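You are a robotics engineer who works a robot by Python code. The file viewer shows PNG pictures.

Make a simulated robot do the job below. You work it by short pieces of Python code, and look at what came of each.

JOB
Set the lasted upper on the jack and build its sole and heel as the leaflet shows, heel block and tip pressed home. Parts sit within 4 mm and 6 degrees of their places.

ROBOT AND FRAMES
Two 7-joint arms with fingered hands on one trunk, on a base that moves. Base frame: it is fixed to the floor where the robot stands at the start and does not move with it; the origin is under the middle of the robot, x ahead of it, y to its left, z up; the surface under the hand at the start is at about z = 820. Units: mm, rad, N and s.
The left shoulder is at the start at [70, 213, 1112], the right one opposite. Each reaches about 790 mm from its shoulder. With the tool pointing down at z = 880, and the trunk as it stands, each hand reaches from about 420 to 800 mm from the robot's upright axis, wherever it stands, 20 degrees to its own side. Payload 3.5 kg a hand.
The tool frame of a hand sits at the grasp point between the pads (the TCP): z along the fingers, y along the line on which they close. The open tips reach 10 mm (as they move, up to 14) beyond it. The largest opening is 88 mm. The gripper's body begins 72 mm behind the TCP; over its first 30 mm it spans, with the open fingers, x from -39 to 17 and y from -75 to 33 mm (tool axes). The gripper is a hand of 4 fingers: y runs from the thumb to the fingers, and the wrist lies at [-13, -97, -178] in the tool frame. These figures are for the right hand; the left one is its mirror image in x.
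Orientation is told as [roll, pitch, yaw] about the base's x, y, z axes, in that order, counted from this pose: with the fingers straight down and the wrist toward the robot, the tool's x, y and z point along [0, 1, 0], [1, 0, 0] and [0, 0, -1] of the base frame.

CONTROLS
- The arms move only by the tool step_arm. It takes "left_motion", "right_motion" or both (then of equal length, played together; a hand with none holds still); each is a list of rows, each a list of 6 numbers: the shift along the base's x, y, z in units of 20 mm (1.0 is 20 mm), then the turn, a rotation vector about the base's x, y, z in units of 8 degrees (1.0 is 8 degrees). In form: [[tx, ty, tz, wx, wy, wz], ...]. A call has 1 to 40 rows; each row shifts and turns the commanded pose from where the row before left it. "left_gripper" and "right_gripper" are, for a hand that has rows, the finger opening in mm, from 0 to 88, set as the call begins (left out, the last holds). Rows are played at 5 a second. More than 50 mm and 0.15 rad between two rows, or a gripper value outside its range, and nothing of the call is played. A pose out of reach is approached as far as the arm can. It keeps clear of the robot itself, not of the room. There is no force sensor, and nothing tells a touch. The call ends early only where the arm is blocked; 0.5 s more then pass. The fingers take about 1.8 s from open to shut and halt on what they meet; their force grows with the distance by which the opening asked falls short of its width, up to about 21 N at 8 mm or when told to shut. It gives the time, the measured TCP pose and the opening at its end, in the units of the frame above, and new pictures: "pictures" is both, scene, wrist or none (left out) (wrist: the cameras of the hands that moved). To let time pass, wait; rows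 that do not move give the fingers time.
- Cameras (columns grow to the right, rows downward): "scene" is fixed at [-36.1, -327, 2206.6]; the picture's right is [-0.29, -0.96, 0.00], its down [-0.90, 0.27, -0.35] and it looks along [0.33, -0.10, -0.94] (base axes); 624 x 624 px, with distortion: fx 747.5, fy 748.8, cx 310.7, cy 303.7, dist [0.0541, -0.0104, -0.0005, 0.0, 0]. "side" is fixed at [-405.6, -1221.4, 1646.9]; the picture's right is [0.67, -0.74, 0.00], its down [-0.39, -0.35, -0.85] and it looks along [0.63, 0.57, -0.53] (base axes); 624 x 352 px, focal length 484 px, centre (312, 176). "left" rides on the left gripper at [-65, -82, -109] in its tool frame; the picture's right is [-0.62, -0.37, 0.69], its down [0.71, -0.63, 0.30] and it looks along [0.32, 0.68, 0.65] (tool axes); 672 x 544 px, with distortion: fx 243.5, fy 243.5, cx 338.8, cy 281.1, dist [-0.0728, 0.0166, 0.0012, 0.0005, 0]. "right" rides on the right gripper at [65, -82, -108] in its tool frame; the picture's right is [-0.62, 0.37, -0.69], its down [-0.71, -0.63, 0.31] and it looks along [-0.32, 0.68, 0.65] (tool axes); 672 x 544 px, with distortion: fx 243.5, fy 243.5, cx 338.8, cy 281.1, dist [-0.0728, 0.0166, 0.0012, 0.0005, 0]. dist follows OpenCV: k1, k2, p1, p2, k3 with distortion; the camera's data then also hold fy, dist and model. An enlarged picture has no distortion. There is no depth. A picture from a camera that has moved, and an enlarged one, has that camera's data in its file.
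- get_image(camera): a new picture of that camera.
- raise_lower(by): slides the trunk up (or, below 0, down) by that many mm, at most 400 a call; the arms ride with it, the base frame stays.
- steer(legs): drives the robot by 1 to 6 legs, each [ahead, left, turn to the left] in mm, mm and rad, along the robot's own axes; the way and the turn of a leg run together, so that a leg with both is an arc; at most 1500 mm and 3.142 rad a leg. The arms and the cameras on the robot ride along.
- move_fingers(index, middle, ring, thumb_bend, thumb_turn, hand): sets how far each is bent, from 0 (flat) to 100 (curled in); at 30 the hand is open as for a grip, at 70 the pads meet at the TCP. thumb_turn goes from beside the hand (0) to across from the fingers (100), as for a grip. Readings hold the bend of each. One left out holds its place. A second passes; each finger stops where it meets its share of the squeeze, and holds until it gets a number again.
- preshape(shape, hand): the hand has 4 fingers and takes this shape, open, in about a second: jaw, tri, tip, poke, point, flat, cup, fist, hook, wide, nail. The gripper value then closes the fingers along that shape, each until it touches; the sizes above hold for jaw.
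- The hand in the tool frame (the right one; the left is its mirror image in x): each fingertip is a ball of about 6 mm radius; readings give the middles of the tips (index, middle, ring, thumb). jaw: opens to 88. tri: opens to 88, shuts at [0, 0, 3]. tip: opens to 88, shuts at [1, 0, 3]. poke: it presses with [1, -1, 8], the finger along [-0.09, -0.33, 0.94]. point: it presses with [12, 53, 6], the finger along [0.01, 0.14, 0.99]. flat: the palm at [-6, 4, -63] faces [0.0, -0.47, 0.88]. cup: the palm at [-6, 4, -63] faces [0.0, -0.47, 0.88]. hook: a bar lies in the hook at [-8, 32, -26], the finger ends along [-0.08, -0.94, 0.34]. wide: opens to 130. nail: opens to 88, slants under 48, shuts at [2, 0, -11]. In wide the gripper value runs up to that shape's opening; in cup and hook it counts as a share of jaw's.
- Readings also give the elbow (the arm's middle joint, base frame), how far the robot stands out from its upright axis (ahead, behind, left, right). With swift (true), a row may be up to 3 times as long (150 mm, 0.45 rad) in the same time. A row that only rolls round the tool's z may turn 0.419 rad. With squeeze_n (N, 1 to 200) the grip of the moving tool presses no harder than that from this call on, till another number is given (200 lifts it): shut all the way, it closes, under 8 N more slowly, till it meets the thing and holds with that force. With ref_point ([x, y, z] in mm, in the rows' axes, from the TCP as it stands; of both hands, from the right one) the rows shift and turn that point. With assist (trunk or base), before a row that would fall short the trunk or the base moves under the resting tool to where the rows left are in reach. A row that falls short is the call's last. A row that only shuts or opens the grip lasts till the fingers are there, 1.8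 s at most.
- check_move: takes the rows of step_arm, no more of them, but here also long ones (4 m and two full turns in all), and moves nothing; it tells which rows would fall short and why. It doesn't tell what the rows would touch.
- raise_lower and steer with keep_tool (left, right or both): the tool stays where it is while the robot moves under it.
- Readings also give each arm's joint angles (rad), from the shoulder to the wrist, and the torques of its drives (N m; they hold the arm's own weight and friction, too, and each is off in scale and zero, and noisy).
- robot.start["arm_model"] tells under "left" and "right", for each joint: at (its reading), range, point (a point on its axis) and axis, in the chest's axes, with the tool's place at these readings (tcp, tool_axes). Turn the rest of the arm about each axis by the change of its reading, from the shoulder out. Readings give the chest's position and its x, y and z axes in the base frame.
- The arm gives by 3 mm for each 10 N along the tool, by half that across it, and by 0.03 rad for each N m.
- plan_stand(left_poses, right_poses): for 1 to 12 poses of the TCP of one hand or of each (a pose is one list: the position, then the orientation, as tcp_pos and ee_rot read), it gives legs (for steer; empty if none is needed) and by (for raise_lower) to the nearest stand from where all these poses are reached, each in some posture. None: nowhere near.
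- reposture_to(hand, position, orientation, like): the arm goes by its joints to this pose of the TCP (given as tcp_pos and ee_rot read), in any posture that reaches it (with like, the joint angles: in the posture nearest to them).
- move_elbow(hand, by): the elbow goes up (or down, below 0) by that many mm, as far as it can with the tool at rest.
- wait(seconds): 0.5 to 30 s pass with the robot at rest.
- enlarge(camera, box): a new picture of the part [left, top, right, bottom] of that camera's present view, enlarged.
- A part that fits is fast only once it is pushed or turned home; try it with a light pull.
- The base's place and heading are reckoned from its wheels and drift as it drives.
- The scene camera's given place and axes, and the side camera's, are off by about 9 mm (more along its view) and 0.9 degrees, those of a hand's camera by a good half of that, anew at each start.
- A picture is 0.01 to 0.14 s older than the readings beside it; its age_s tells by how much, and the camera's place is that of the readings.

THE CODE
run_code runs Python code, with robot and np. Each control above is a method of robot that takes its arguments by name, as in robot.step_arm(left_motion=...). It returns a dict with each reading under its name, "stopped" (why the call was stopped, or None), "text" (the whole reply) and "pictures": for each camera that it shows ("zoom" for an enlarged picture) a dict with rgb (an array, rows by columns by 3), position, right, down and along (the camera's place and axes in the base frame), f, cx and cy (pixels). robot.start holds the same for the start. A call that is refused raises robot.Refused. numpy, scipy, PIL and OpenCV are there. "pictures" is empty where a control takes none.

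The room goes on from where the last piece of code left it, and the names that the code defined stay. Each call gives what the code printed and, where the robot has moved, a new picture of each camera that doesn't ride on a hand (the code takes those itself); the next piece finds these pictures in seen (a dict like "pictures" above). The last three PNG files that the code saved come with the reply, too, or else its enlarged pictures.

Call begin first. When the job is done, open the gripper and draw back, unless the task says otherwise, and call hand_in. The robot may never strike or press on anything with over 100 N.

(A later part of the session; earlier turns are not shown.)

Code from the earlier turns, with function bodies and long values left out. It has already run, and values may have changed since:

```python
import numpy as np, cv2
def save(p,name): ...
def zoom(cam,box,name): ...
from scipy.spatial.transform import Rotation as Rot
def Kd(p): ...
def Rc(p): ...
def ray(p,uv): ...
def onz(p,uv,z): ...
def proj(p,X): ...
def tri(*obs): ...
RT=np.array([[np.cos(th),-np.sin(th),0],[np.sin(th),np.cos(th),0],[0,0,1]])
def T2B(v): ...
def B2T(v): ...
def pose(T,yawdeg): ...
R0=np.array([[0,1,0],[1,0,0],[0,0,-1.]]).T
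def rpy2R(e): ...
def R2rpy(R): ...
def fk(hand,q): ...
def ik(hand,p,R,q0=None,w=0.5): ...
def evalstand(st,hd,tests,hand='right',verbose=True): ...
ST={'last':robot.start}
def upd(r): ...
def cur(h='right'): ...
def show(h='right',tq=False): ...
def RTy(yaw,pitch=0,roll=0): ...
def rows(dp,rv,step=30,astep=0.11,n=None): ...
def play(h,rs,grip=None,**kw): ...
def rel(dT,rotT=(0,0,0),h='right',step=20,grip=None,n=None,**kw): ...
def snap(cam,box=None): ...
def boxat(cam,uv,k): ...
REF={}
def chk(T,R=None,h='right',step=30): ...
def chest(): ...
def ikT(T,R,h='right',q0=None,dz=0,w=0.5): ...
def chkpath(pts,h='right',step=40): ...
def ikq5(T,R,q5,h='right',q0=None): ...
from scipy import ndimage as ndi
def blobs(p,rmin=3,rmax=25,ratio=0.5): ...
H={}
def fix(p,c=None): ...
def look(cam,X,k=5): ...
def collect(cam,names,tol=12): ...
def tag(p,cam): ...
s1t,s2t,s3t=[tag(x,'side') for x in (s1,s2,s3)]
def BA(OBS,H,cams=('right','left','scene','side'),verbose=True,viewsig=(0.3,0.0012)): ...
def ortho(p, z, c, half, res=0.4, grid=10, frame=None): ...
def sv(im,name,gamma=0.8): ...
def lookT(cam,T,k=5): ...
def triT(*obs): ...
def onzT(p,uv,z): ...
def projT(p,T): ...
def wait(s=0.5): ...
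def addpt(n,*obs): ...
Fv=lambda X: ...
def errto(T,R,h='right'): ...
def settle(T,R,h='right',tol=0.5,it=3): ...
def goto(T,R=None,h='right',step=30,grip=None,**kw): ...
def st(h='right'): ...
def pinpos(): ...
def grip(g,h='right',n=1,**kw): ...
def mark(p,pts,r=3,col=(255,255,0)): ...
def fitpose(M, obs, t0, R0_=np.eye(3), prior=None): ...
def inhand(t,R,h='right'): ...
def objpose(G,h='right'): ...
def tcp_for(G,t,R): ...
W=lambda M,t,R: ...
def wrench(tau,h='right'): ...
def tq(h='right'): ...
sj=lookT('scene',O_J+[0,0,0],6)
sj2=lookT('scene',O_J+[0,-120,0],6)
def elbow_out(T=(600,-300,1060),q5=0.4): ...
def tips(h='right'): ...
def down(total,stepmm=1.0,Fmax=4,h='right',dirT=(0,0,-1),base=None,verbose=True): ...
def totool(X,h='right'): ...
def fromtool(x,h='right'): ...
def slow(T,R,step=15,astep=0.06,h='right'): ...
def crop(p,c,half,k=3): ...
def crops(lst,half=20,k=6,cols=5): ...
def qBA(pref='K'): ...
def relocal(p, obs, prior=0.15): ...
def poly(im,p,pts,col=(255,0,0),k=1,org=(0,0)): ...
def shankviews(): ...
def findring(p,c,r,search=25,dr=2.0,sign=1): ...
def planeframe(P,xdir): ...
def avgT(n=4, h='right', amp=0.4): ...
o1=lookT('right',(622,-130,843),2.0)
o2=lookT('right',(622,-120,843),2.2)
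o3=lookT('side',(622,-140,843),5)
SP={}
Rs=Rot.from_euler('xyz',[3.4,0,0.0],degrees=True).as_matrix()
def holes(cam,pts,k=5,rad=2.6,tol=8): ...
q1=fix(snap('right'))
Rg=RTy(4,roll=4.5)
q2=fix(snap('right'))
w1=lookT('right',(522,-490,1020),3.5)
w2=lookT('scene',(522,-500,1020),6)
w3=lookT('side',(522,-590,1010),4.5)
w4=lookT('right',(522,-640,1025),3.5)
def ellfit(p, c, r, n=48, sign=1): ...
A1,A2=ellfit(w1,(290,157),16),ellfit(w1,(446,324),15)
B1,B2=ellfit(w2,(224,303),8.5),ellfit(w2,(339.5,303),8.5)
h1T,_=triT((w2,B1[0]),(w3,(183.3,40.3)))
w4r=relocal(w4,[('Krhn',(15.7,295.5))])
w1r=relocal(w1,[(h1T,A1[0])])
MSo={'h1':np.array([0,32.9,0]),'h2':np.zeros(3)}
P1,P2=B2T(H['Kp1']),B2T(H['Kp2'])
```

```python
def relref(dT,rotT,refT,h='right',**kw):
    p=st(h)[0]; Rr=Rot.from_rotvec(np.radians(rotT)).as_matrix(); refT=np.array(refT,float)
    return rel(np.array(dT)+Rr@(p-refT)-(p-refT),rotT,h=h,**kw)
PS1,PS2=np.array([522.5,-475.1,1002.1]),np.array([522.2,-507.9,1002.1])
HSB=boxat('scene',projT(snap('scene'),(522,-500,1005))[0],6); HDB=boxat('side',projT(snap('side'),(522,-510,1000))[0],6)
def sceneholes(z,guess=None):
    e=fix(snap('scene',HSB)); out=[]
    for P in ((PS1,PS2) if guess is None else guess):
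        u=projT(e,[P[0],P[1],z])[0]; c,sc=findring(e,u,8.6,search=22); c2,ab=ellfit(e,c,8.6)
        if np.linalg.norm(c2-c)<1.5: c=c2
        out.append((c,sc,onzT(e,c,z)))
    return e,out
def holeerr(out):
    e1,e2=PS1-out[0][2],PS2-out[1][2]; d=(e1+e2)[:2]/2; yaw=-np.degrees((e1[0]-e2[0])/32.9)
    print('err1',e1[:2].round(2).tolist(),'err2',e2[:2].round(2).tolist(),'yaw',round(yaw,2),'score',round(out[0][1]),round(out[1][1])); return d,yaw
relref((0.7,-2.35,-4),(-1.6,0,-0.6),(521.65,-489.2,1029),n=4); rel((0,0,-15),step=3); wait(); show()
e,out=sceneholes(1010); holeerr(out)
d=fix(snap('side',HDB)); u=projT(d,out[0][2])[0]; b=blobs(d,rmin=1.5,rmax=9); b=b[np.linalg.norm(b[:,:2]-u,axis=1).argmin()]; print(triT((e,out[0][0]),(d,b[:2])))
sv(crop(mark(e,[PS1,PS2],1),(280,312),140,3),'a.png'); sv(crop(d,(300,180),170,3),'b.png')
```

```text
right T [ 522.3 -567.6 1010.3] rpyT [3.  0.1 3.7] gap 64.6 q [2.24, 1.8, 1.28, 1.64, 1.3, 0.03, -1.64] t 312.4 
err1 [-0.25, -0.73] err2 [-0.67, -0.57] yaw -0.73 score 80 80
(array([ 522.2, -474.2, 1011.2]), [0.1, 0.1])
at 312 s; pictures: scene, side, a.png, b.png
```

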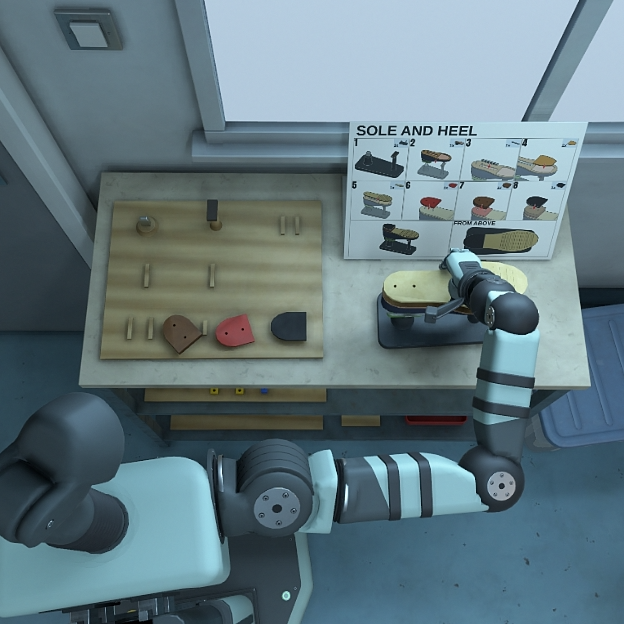

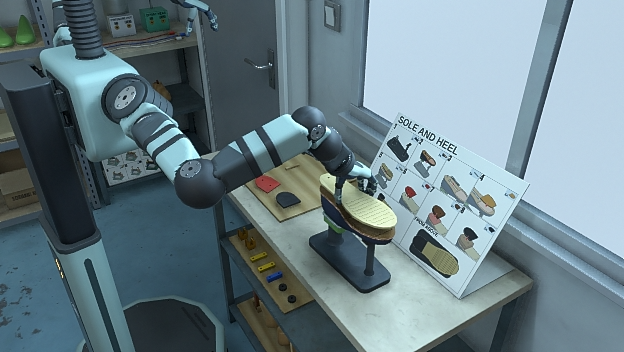

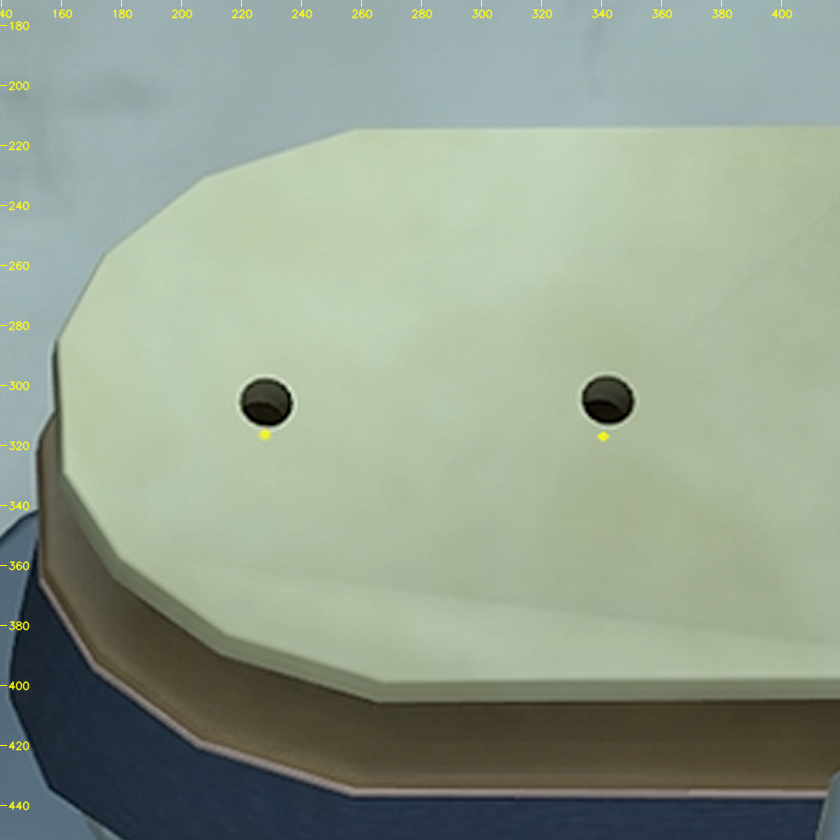

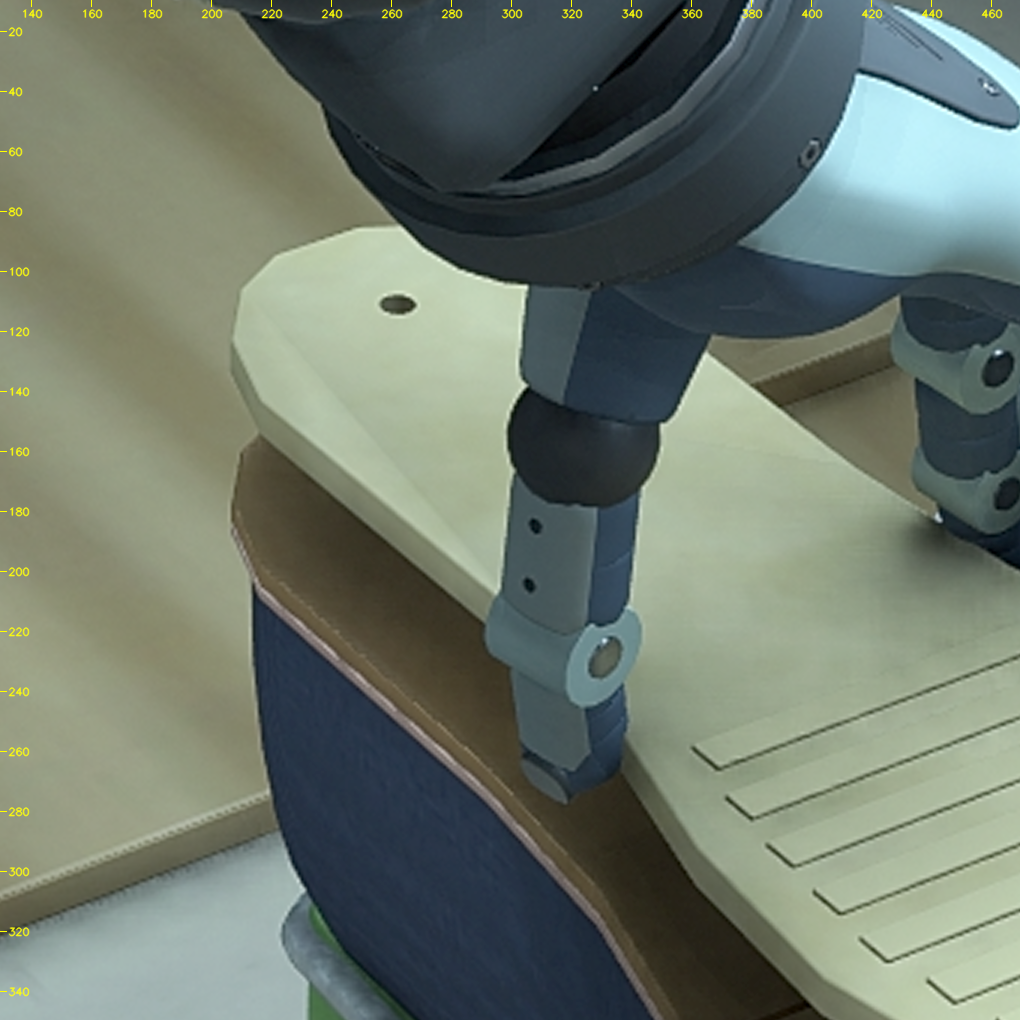

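```python
def holez(e,out,i=0):
    d=fix(snap('side',HDB)); u=projT(d,out[i][2])[0]; b=blobs(d,rmin=1.5,rmax=9)
    if len(b)==0: return None
    b=b[np.linalg.norm(b[:,:2]-u,axis=1).argmin()]; X,r=triT((e,out[i][0]),(d,b[:2])); print('side',X,r)
    return X[2] if r[0]<1 else None
def align(z,it=3,tol=0.3):
    for k in range(it):
        e,out=sceneholes(z); zz=holez(e,out)
        if zz is not None and abs(zz-z)<3: z=zz; out=[(c,s,onzT(e,c,z)) for c,s,_ in out]
        d,yaw=holeerr(out)
        if np.linalg.norm(d)<tol and abs(yaw)<0.6: break
        relref((d[0],d[1],0),(0,0,yaw*0.8),(out[0][2]+out[1][2])/2); wait()
    return z
rel((0,0,-1.5)); zz=align(1009.7)
down(8,1.0,3.5)
e,out=sceneholes(zz-8); holez(e,out); holeerr(out)
sv(crop(mark(e,[PS1,PS2],1),(280,312),140,3),'a.png'); sv(lookT('side',(522,-590,1000),4.5),'b.png')
```

```text
side [ 521.6 -474.2 1010. ] [0.0, 0.0]
err1 [0.9, -0.9] err2 [0.46, -0.81] yaw -0.76 score 80 80
side [ 522.1 -475.  1010.7] [0.1, 0.1]
err1 [0.26, -0.06] err2 [0.3, 0.06] yaw 0.08 score 80 80
0 [ 522.5 -566.5 1007.6] exp 1008.2 F [-0.7 -0.1  0.6]
1 [ 521.5 -568.2 1007.3] exp 1007.2 F [-1.1 -0.7  1.4]
2 [ 521.7 -567.6 1006.2] exp 1006.2 F [ 0.2  0.1 -0.3]
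3 [ 520.8 -569.2 1004.7] exp 1005.2 F [-1.2  0.   1.3]
4 [ 522.2 -566.9 1003.8] exp 1004.2 F [-1.1  0.1  1.1]
5 [ 521.6 -567.4 1003.2] exp 1003.2 F [-1.3 -0.1  1.6]
6 [ 521.5 -567.6 1002.8] exp 1002.2 F [-0.1  0.   0. ]
7 [ 521.5 -567.6 1001.7] exp 1001.2 F [-0.9 -0.   1.1]
side [ 521.6 -475.  1003.4] [0.1, 0.1]
err1 [0.58, -0.02] err2 [0.3, 0.1] yaw -0.48 score 80 80
at 319 s; pictures: scene, side, a.png, b.png
```

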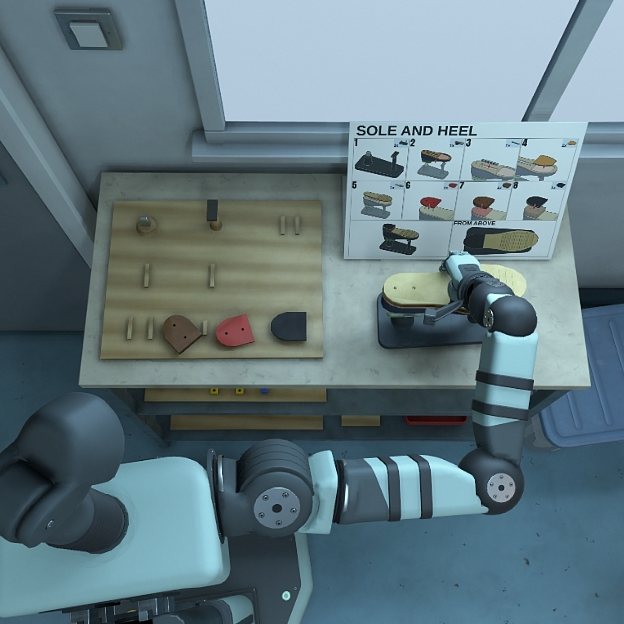

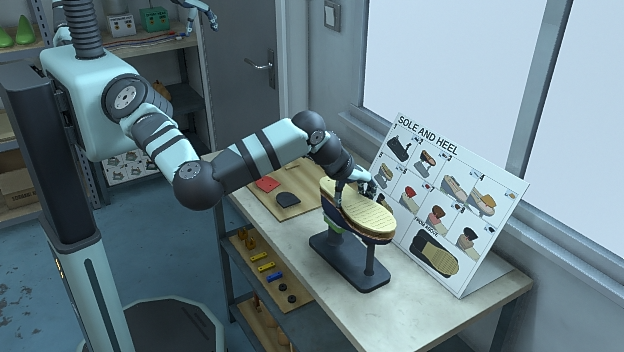

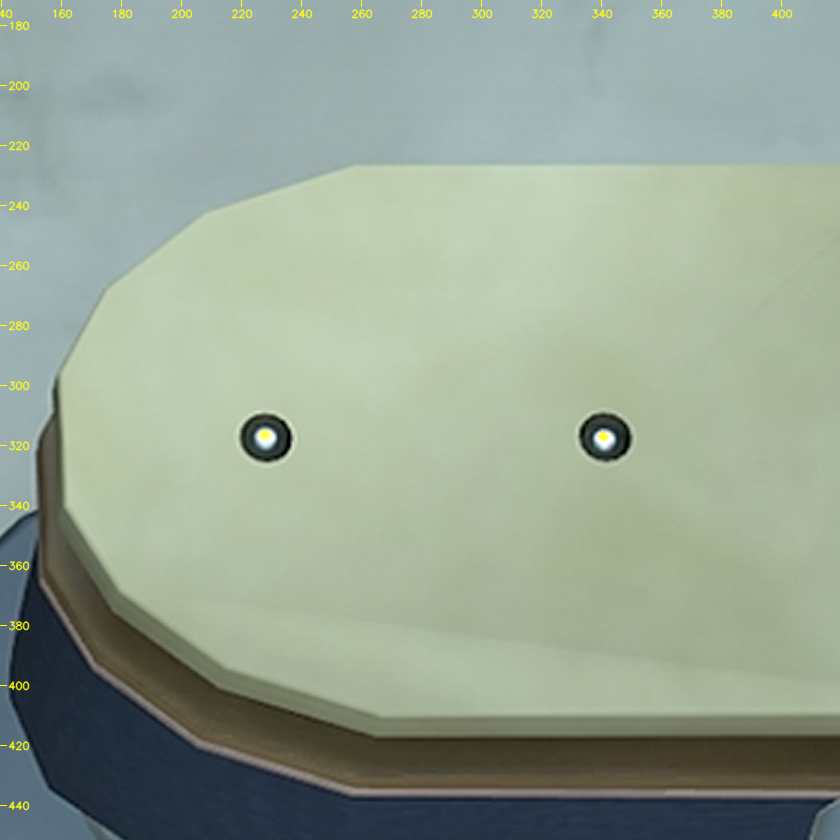

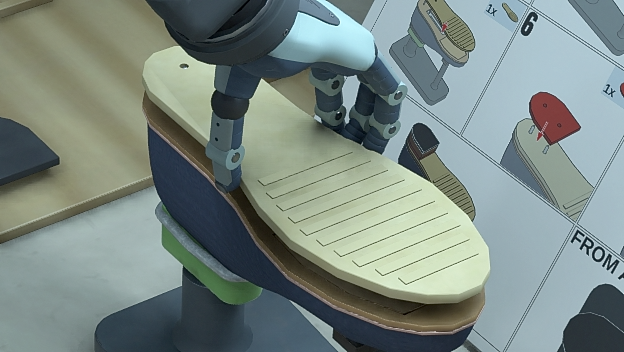

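```python
rel((0.3,0,-4),step=1); t0=tq()
down(10,1.0,4.0,base=t0); show(); print(tips())
e,out=sceneholes(992); holez(e,out)
a=lookT('scene',(522,-640,990),6); sv(np.hstack([ortho(fix(a),991.5,(523,-660),(50,50),0.2),ortho(fix(sj2),984.6,(523,-660),(50,50),0.2)]),'a.png'); sv(lookT('side',(522,-590,1000),4.5),'b.png')
```

```text
0 [ 522.7 -566.9  994.9] exp 997.0 F [-0.   0.2  0.2]
1 [ 521.6 -566.8  996.1] exp 996.0 F [ 0.4  0.4 -0.5]
2 [ 520.9 -568.2  994.9] exp 995.0 F [ 0.4  0.5 -0.9]
3 [ 520.8 -567.7  992.1] exp 994.0 F [ 1.5  0.4 -1.6]
4 [ 521.7 -567.8  992.8] exp 993.0 F [ 0.2  0.2 -0.1]
5 [ 521.8 -567.8  992.4] exp 992.0 F [ 2.   0.5 -1.5]
6 [ 521.5 -567.4  990.5] exp 991.0 F [ 0.9  0.2 -0.7]
7 [ 522.5 -567.1  989.3] exp 990.0 F [0.3 0.1 1.4]
8 [ 522.3 -567.   989.3] exp 989.0 F [ 0.4 -0.2  1.3]
9 [ 522.5 -567.   988.8] exp 988.0 F [ 0.2 -0.3  3.5]
right T [ 522.5 -567.   988.8] rpyT [ 3.1 -0.3  2.9] gap 64.0 q [2.22, 1.83, 1.22, 1.66, 1.21, 0.04, -1.64] t 324.9 
[[ 561.7 -559.8  984.5]
 [ 560.  -574.1  985.4]
 [ 564.  -587.9  988.5]
 [ 487.4 -568.2  984.8]]
side [ 551.3 -483.8  921.7] [0.2, 0.2]
at 325 s; pictures: scene, side, a.png, b.png
```

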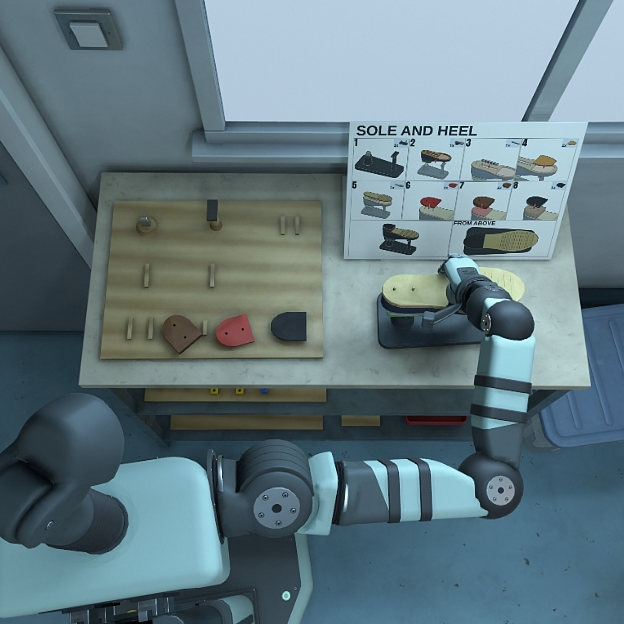

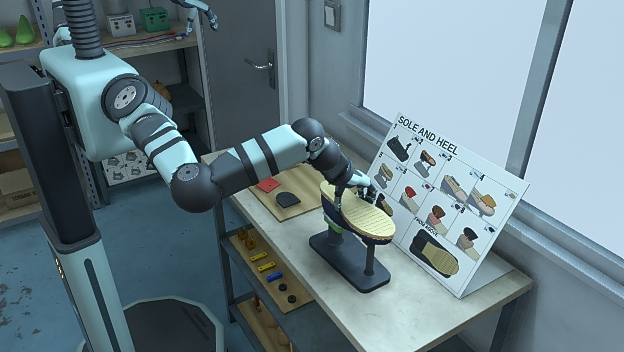

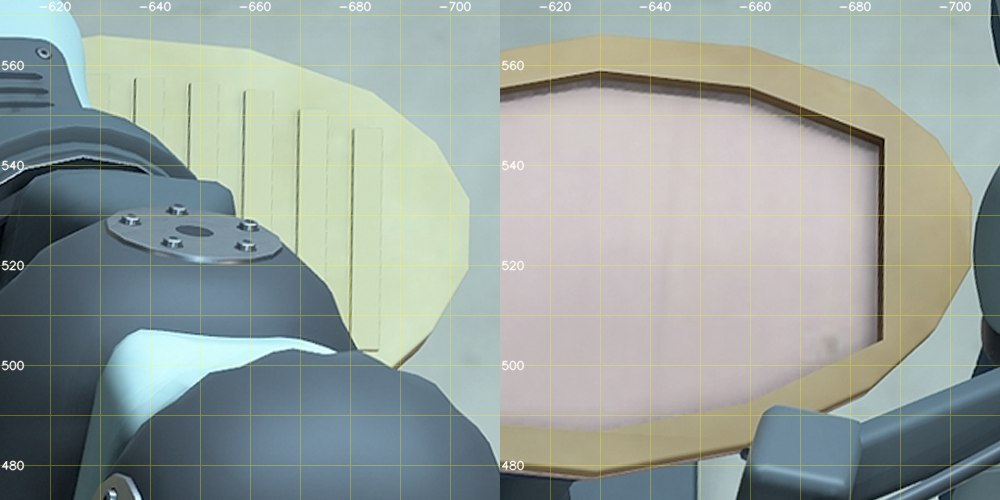

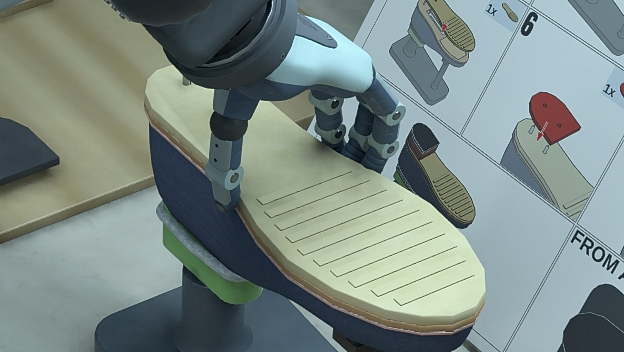

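```python
grip(88); rel((0,0,50),step=8); wait()
a=lookT('side',(522,-590,990),4.5)
goto((540,-420,1060),RTy(0))
elbow_out()
b=lookT('scene',(522,-580,990),4); sv(np.vstack([a['rgb'],b['rgb'][150:480]]),'c.png')
goto((520,-230,930),RTy(15)); wait(); show()
R1,R2=B2T(H['r1']),B2T(H['r2'])
r1p,uv1=holes('right',[R1,R2],3.5); sv(r1p,'a.png')
goto((500,-130,900),RTy(-30)); wait(); show()
r2p,uv2=holes('right',[R1,R2],3.5); sv(r2p,'b.png'); print(uv1,uv2)
```

```text
gap 87.9 tips [[4.5, 48.8, 2.0], [-8.9, 48.6, 3.5], [-22.8, 49.9, -0.2], [0.9, -49.8, 0.3]] bend [30.0, 30.0, 30.0, 30.0, 97.0]
right T [ 598.7 -300.9 1060.5] rpyT [-0.2 -0.1  4.9] gap 87.9 q [2.77, 0.57, 0.12, 2.08, 0.43, 0.02, -0.4] t 335.3 
right T [ 521.7 -231.3  927.1] rpyT [ 0.3  0.2 15.2] gap 87.9 q [2.38, 0.55, 0.2, 2.33, 0.25, 0.56, -0.47] t 337.6 
right T [ 501.5 -127.8  901.7] rpyT [ -0.3  -0.1 -30. ] gap 87.9 q [2.16, -0.22, 0.64, 2.11, 1.01, 0.17, 1.19] t 340.8 
[array([292.9, 217.8]), array([410.6, 316. ])] [array([297.1, 273.8]), array([371.5, 248.2])]
at 341 s; pictures: scene, side, c.png, a.png, b.png
```

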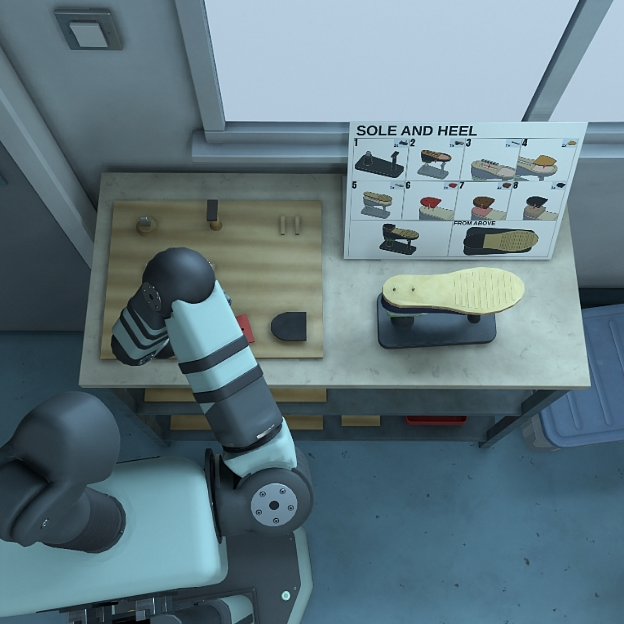

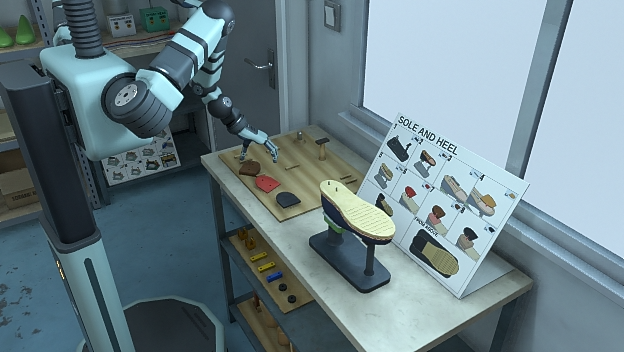

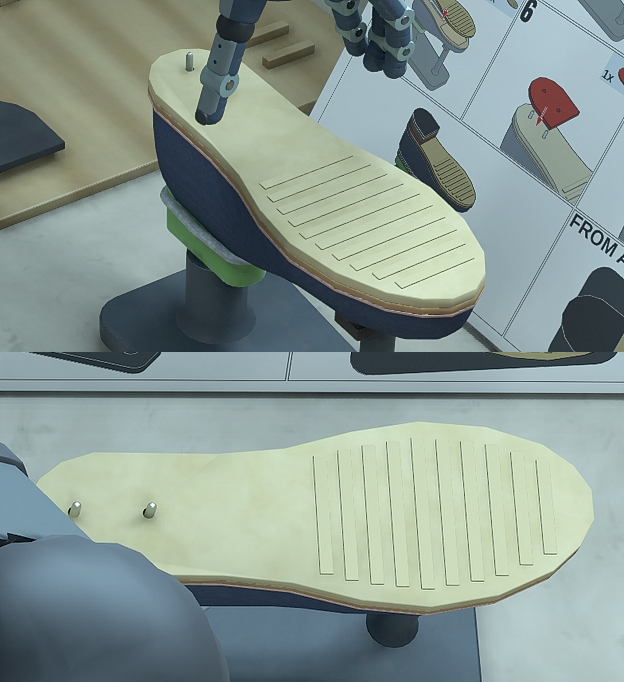

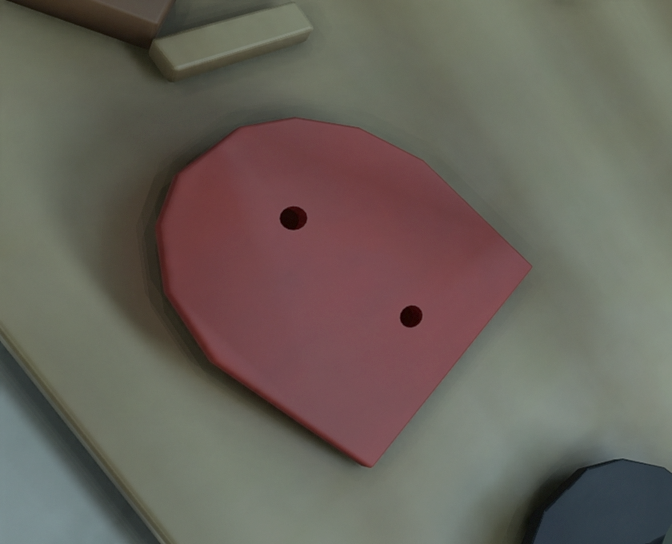

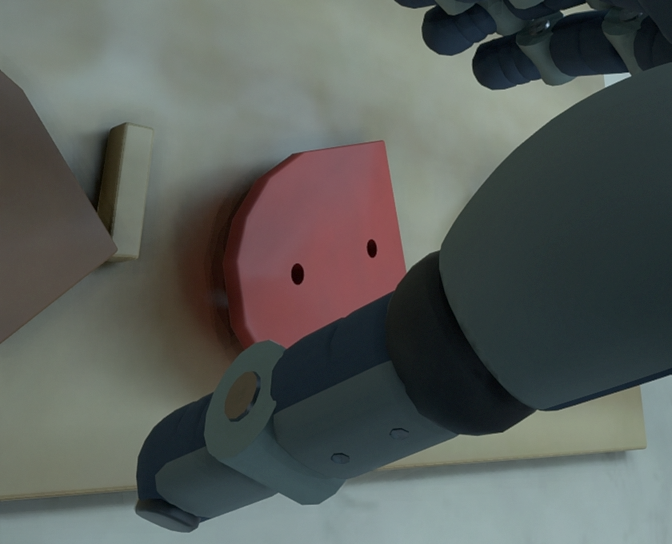

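```python
RP={'h1':triT((r1p,uv1[0]),(r2p,uv2[0]),(o3,(147,251)),(REF['scB'],(126.7,357.3))),'h2':triT((r1p,uv1[1]),(r2p,uv2[1]),(o3,(186,277.5)),(REF['scB'],(216.5,334.8))),
'f':triT((r1p,(532,267)),(r2p,(383,140)),(o3,(237,270)),(REF['scB'],(236,251))),'n':triT((r1p,(372,467)),(o3,(171,313)),(REF['scB'],(282,401)))}
for k,v in RP.items(): print(k,v)
print(R1,R2)
P=[RP[k][0] for k in RP]
c_,Rr=planeframe(P,RP['f'][0]-RP['n'][0]); print(Rot.from_matrix(Rr).as_euler('xyz',degrees=True))
Or=RP['h2'][0]
for k in RP: print(k,Rr.T@(RP[k][0]-Or))
sv(np.hstack([ortho(fix(p),0,(0,18),(45,45),0.2,frame=(Or,Rr)) for p in (r1p,REF['scB'],o3)]),'a.png')
sv(crop(s1t,(355,260),90,4),'b.png')
```

```text
h1 (array([ 490.6, -165.1,  844.6]), [0.5, 0.5, 0.5, 0.1])
h2 (array([ 500.8, -195.9,  838.9]), [0.5, 0.6, 0.5, 0.1])
f (array([ 533. , -202. ,  836.7]), [0.6, 0.8, 0.9, 0.1])
n (array([ 477.4, -219.6,  835.6]), [0.6, 0.2, 0.4])
[ 490.3 -165.2  845.3] [ 500.4 -196.   839.4]
[10.  -1.1 17.6]
h1 [-0.2 33.   0. ]
h2 [0. 0. 0.]
f [ 28.8 -15.8   0. ]
n [-29.4 -15.8   0. ]
at 341 s; pictures: a.png, b.png
```

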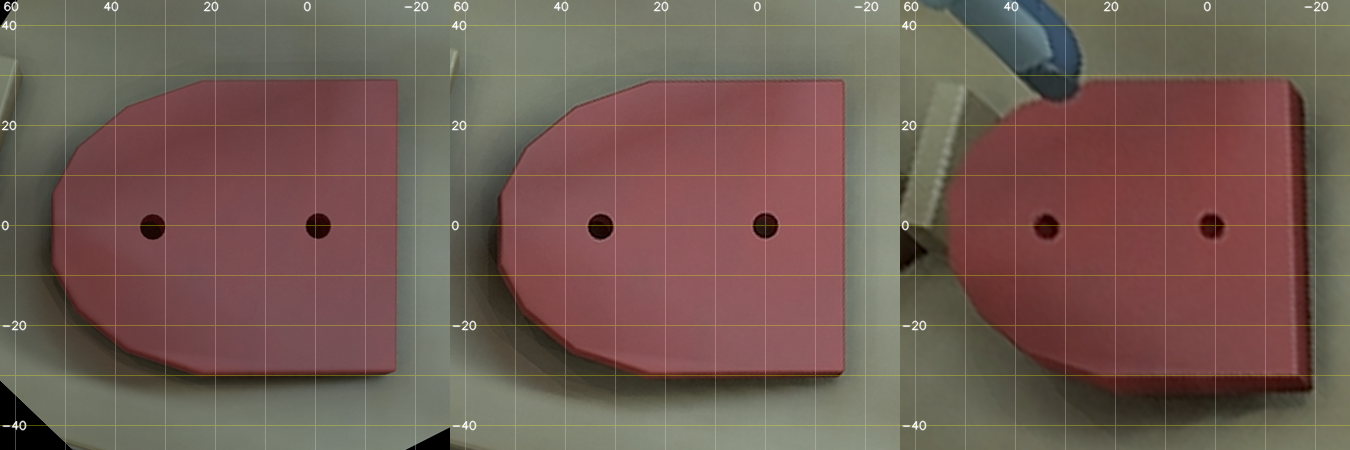

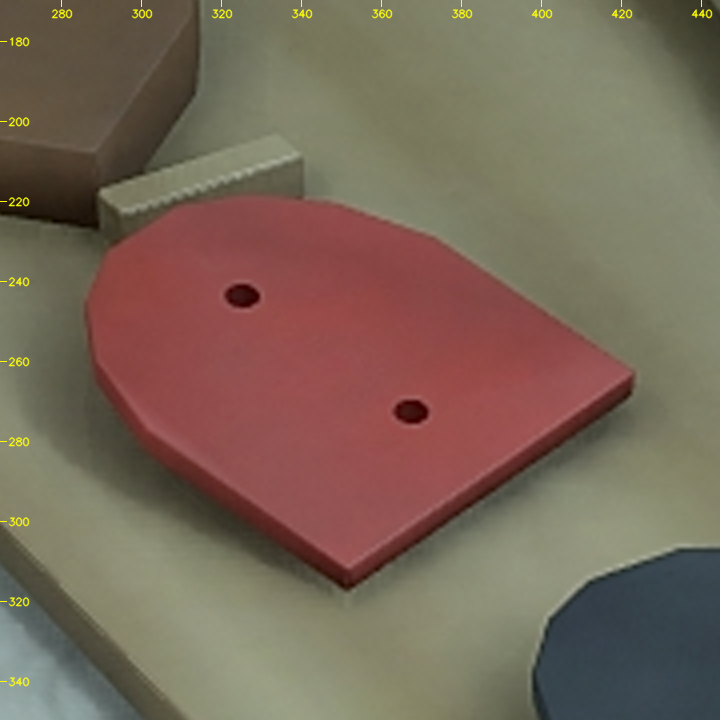

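```python
Or=np.array([500.6,-195.9,839.1]); Rr=Rot.from_euler('xyz',[10.0,-1.0,17.8],degrees=True).as_matrix()
MR={'h1':np.array([0,33,0.]),'h2':np.zeros(3),'f':np.array([29.1,-15.8,0]),'n':np.array([-29.1,-15.8,0]),'f2':np.array([29,22.3,0]),'n2':np.array([-29,22.3,0])}
tcpR=Or+Rr@[0,8,0.7]; Rg=RT@Rr@R0; print(tcpR)
upd(robot.preshape(shape='tri',hand='right')); grip(80,squeeze_n=200)
goto(tcpR+Rr@[0,0,30],Rg,step=20); wait(); show()
z,uv=holes('right',W([MR['h1'],MR['h2']],Or,Rr),2.6); print([onzT(z,u,X[2])-X for u,X in zip(uv,W([MR['h1'],MR['h2']],Or,Rr)) if u is not None])
sv(mark(z,np.r_[W(MR,Or,Rr),tips()]),'a.png')
```

```text
[ 498.2 -188.5  841.2]
gap 78.4 tips [[7.2, 45.8, 2.9], [-7.4, 46.2, 2.8], [-20.8, -6.2, -45.8], [0.1, -47.3, 2.2]] bend [33.0, 34.0, 95.0, 35.0, 98.0]
right T [ 496.4 -193.3  870.1] rpyT [10.2 -0.9 17.9] gap 78.4 q [2.11, 0.59, 0.16, 2.28, -0.12, 0.66, -0.71] t 345.9 
[array([-0.6, -1.6,  0. ]), array([-0.6, -1.3,  0. ])]
at 346 s; pictures: scene, side, a.png
```

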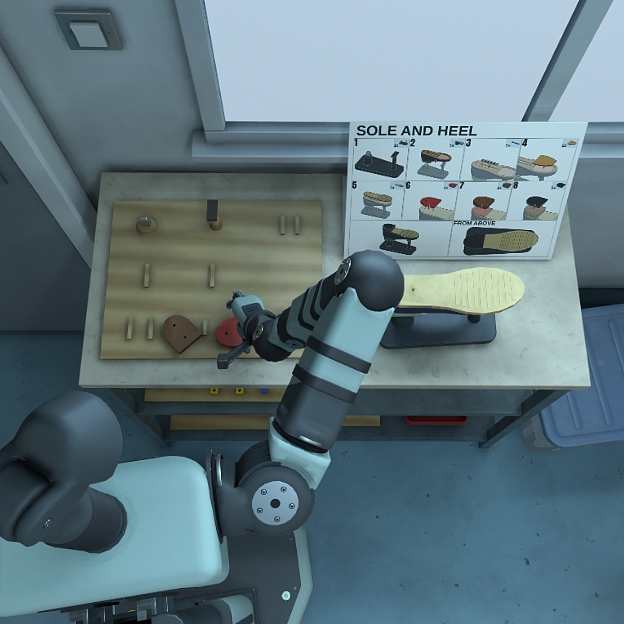

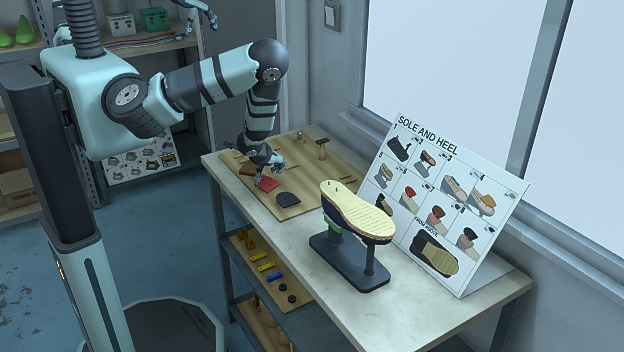

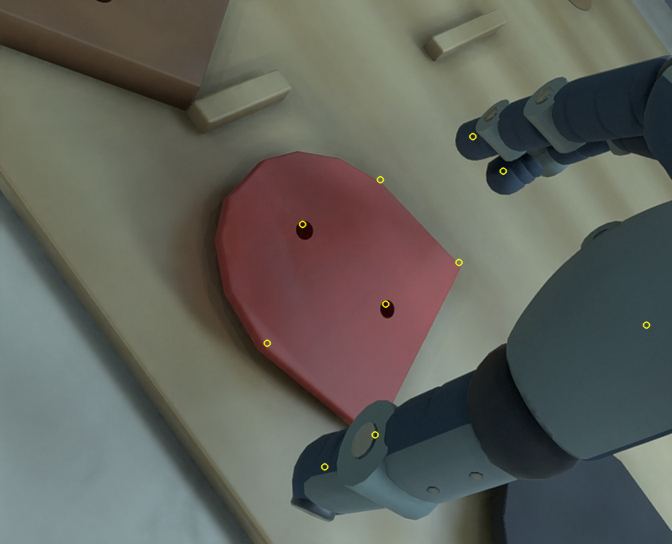

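```python
rel((1.2,2.7,-24),step=6); a=avgT(); print(a); rel((0,0.7,841.4-a[2]),step=2); wait(); show(tq=True); print(tips())
grip(0,squeeze_n=9); show(); print(tips())
q0=fix(snap('right'))
rel((0,0,20),step=4); wait(); show(); print(ST['last']['right_fingertips'])
q1=fix(snap('right')); sv(np.dstack([q0['rgb'][...,1],q1['rgb'][...,1],q1['rgb'][...,1]]),'a.png')
z=lookT('right',Or+[0,10,20],2.6); sv(mark(z,np.r_[W(MR,Or+[0,0,20],Rr),tips()]),'b.png')
sv(lookT('side',Or+[0,0,20],6),'c.png')
```

```text
[ 498.8 -191.6  846.8]
right T [ 499.3 -189.1  841. ] rpyT [10.2 -0.9 17.9] gap 78.4 q [1.98, 0.57, 0.19, 2.21, -0.18, 0.68, -0.75] t 351.1 tq [11.68, -1.46, 2.26, 0.67, -0.68, 0.1, 0.01]
[[ 540.6 -167.8  840.1]
 [ 545.5 -181.4  837.6]
 [ 501.6 -218.4  882.3]
 [ 454.2 -203.2  838.1]]
gap 53.0 tips [[7.2, 34.4, 2.7], [-7.2, 33.9, 3.1], [-21.5, -5.0, -53.6], [0.4, -32.3, 2.0]] bend [44.0, 45.0, 100.0, 47.0, 99.0]
right T [ 499.1 -189.2  841.2] rpyT [10.2 -0.9 17.9] gap 53.0 q [1.98, 0.57, 0.19, 2.21, -0.18, 0.68, -0.75] t 353.5 
[[ 529.5 -171.5  840.3]
 [ 533.4 -185.   837.4]
 [ 503.  -220.1  890.1]
 [ 468.1 -198.4  838.8]]
right T [ 498.  -191.7  861.5] rpyT [10.2 -0.9 17.9] gap 46.0 q [2.07, 0.58, 0.18, 2.26, -0.14, 0.67, -0.71] t 355.3 
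[[8.1, 30.4, 4.2], [-6.1, 30.5, 3.4], [-20.9, -4.1, -54.7], [0.2, -28.2, 3.2]]
at 355 s; pictures: scene, side, a.png, b.png, c.png
```

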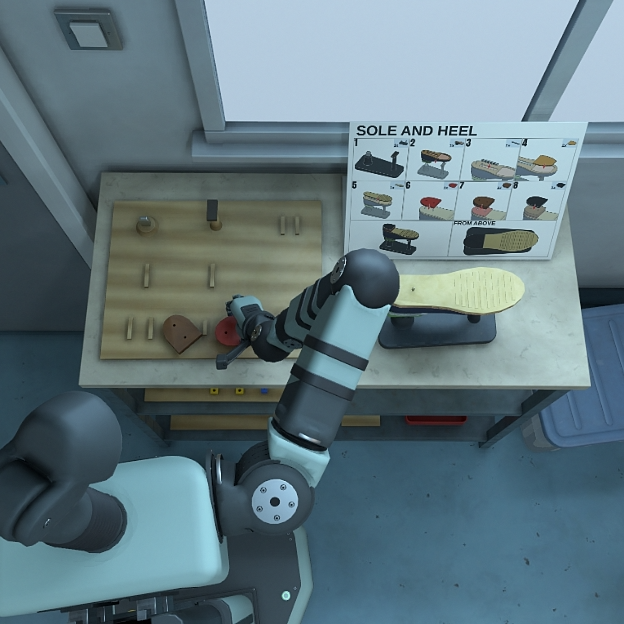

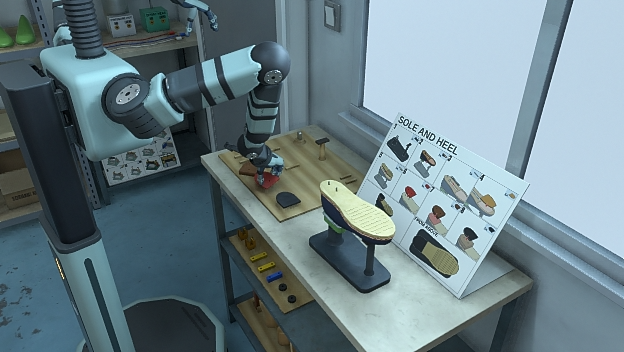

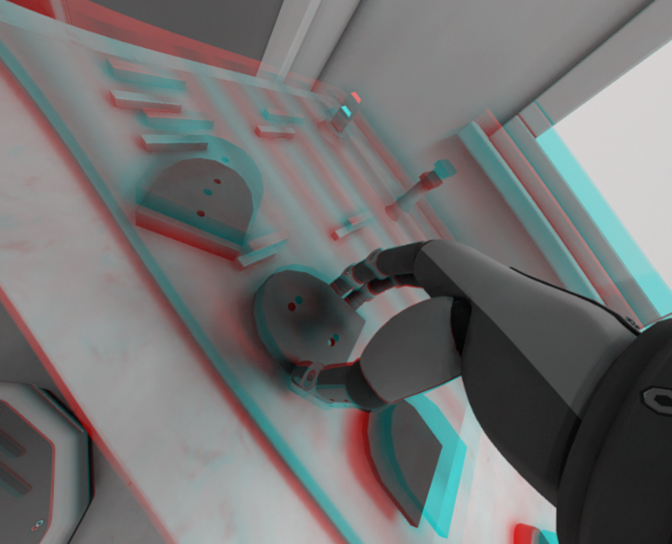

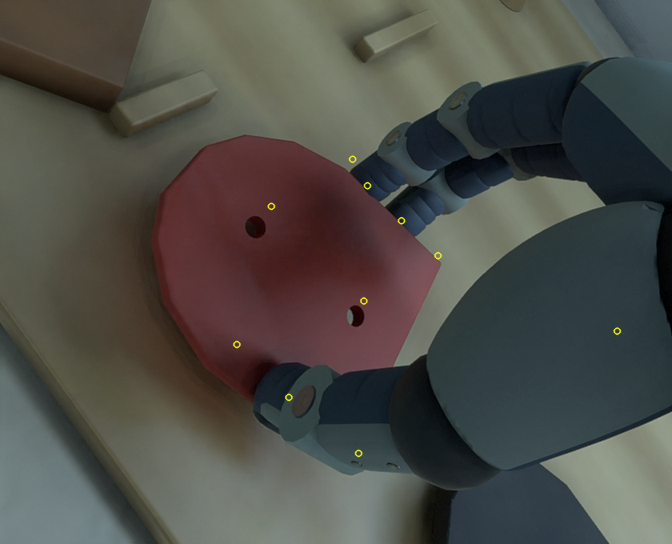

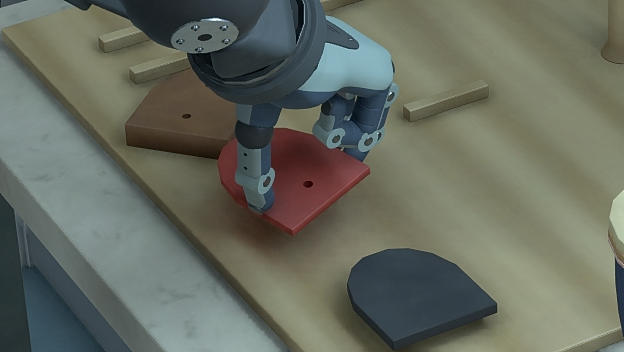

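```python
sd=lookT('side',Or+[0,0,20],6); z2_=lookT('right',Or+[0,10,20],2.6)
t,R=fitpose(MR,[('h1',z,(255,227)),('h2',z,(355,316)),('f',z,(441,263)),('h2',sd,(308,184)),('f',sd,(370,168)),('n',sd,(292,231))],Or+[0,0,20],Rr)
print('rel to hand',Rot.from_matrix(Rr.T@R).as_euler('xyz',degrees=True))
print('tips in part frame',(tips()-t)@R)
print(W(MR,t,R))
sv(np.dstack([z['rgb'][...,0],z2_['rgb'][...,0],z2_['rgb'][...,0]]),'a.png')
```

```text
pose [ 497.3 -197.6  857.1] rpy [7.06, -8.18, 18.3] res [0.05, 0.09, 0.03, 0.37, 0.42, 0.22]
rel to hand [-3.  -7.   1.7]
tips in part frame [[ 33.   13.5  -4.2]
 [ 32.8  -0.8  -4.2]
 [  5.2 -18.   56.9]
 [-25.2   6.9   3.7]]
[[ 486.5 -166.7  861.1]
 [ 497.3 -197.6  857.1]
 [ 529.9 -203.4  859.3]
 [ 475.2 -221.5  851. ]
 [ 517.3 -167.7  863.9]
 [ 462.8 -185.7  855.7]]
at 355 s; pictures: a.png
```

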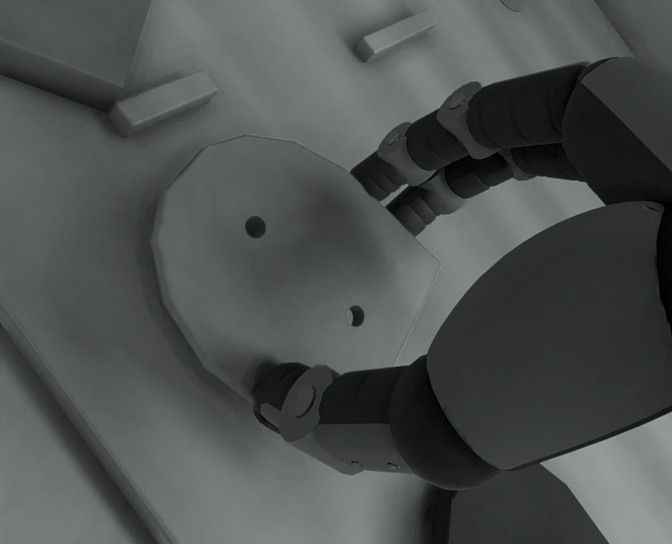

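```python
rel((2,2,-12),step=3); t0=tq()
down(8,1.0,2.5,base=t0)
grip(76); rel((0,0,12),step=4); wait(); show()
z=lookT('right',Or+[0,10,0],2.6); sd=lookT('side',Or,6)
sv(mark(z,np.r_[W(MR,Or,Rr),tips()]),'a.png'); sv(mark(sd,W(MR,Or,Rr),2),'b.png')
```

```text
0 [ 499.6 -187.8  848.2] exp 847.6 F [-1.7 -1.7  3.2]
gap 78.1 tips [[6.6, 44.7, 4.7], [-7.3, 43.5, 3.5], [-20.9, -6.2, -46.8], [-0.7, -43.5, 2.8]] bend [35.0, 35.0, 95.0, 34.0, 98.0]
right T [ 499.9 -188.   861.6] rpyT [10.2 -0.9 17.9] gap 78.1 q [2.06, 0.58, 0.2, 2.25, -0.12, 0.66, -0.7] t 361.0
at 361 s; pictures: scene, side, a.png, b.png
```

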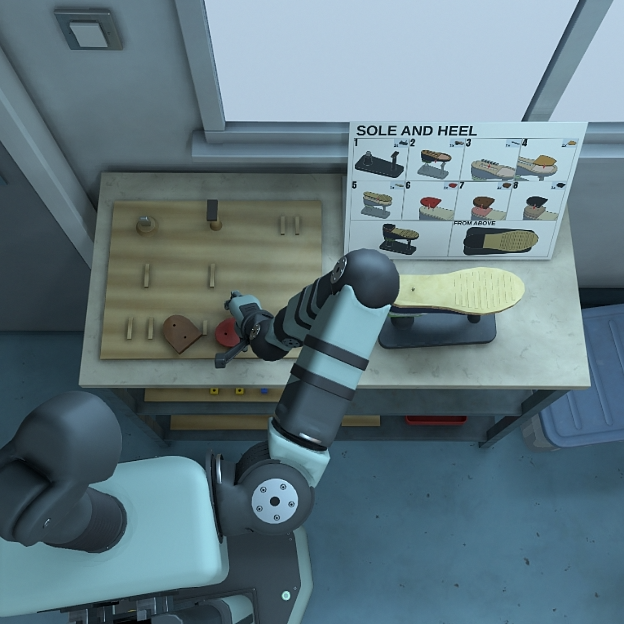

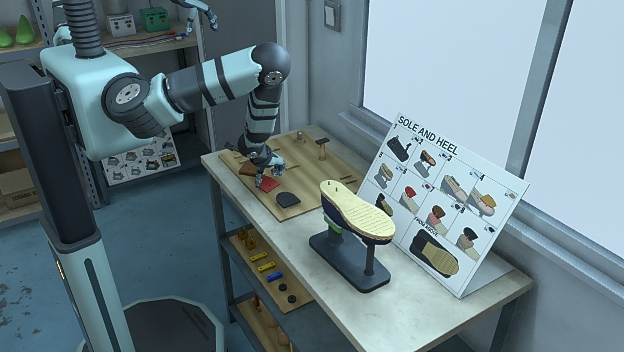

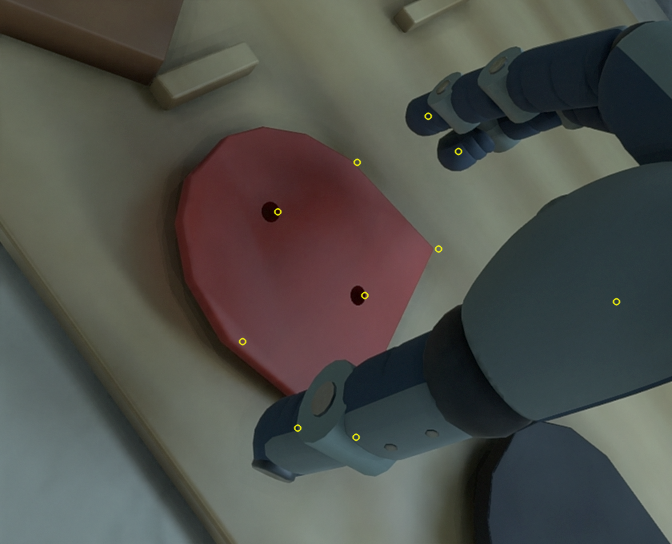

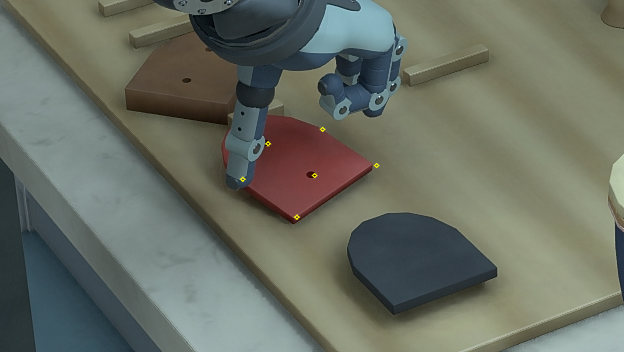

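```python
t,R=fitpose(MR,[('h1',z,(270,211.5)),('h2',z,(358,295)),('f',z,(433,249)),('h2',sd,(311,174)),('f',sd,(373,166)),('n',sd,(294,219))],Or,Rr)
Or,Rr=t,R
yawR=Rot.from_matrix(Rr).as_euler('xyz',degrees=True)[2]
Rg=RTy(yawR,pitch=-2.5,roll=6.5); c_=Or+Rr@[0,13,-4.5]; tcpR=c_+RT.T@Rg@[0,0,-3.0]; print(c_,tcpR)
goto(tcpR+[0,0,6],Rg,step=5); a=avgT(); print(a); rel(tcpR+[0,0,3.5]-a); rel((0,0,-1)); wait(); print(tips())
down(4,0.8,3.0); print(tips())
```

```text
pose [ 499.4 -194.9  838.4] rpy [10.04, -1.34, 17.7] res [0.06, 0.11, 0.1, 1.01, 0.16, 0.69]
[ 495.3 -182.   836.3] [ 495.3 -182.3  839.2]
[ 496.  -181.4  843.9]
[[ 536.6 -161.4  838.9]
 [ 539.7 -175.1  838.4]
 [ 496.2 -209.2  884.5]
 [ 454.8 -195.2  836. ]]
0 [ 496.  -181.8  840.8] exp 840.0 F [-0.4 -0.1  0.5]
1 [ 494.6 -183.4  840.3] exp 839.2 F [-1.2 -0.8  1.6]
2 [ 494.6 -183.1  840. ] exp 838.4 F [0.4 0.1 0.3]
3 [ 494.4 -183.5  839.9] exp 837.6 F [-0.4 -0.4  0.7]
4 [ 494.7 -182.9  839.8] exp 836.8 F [ 0.6 -0.   3.4]
[[ 535.2 -162.4  837.7]
 [ 538.3 -176.1  837.3]
 [ 495.1 -210.3  883.5]
 [ 451.4 -196.7  836.2]]
at 368 s; pictures: scene, side
```

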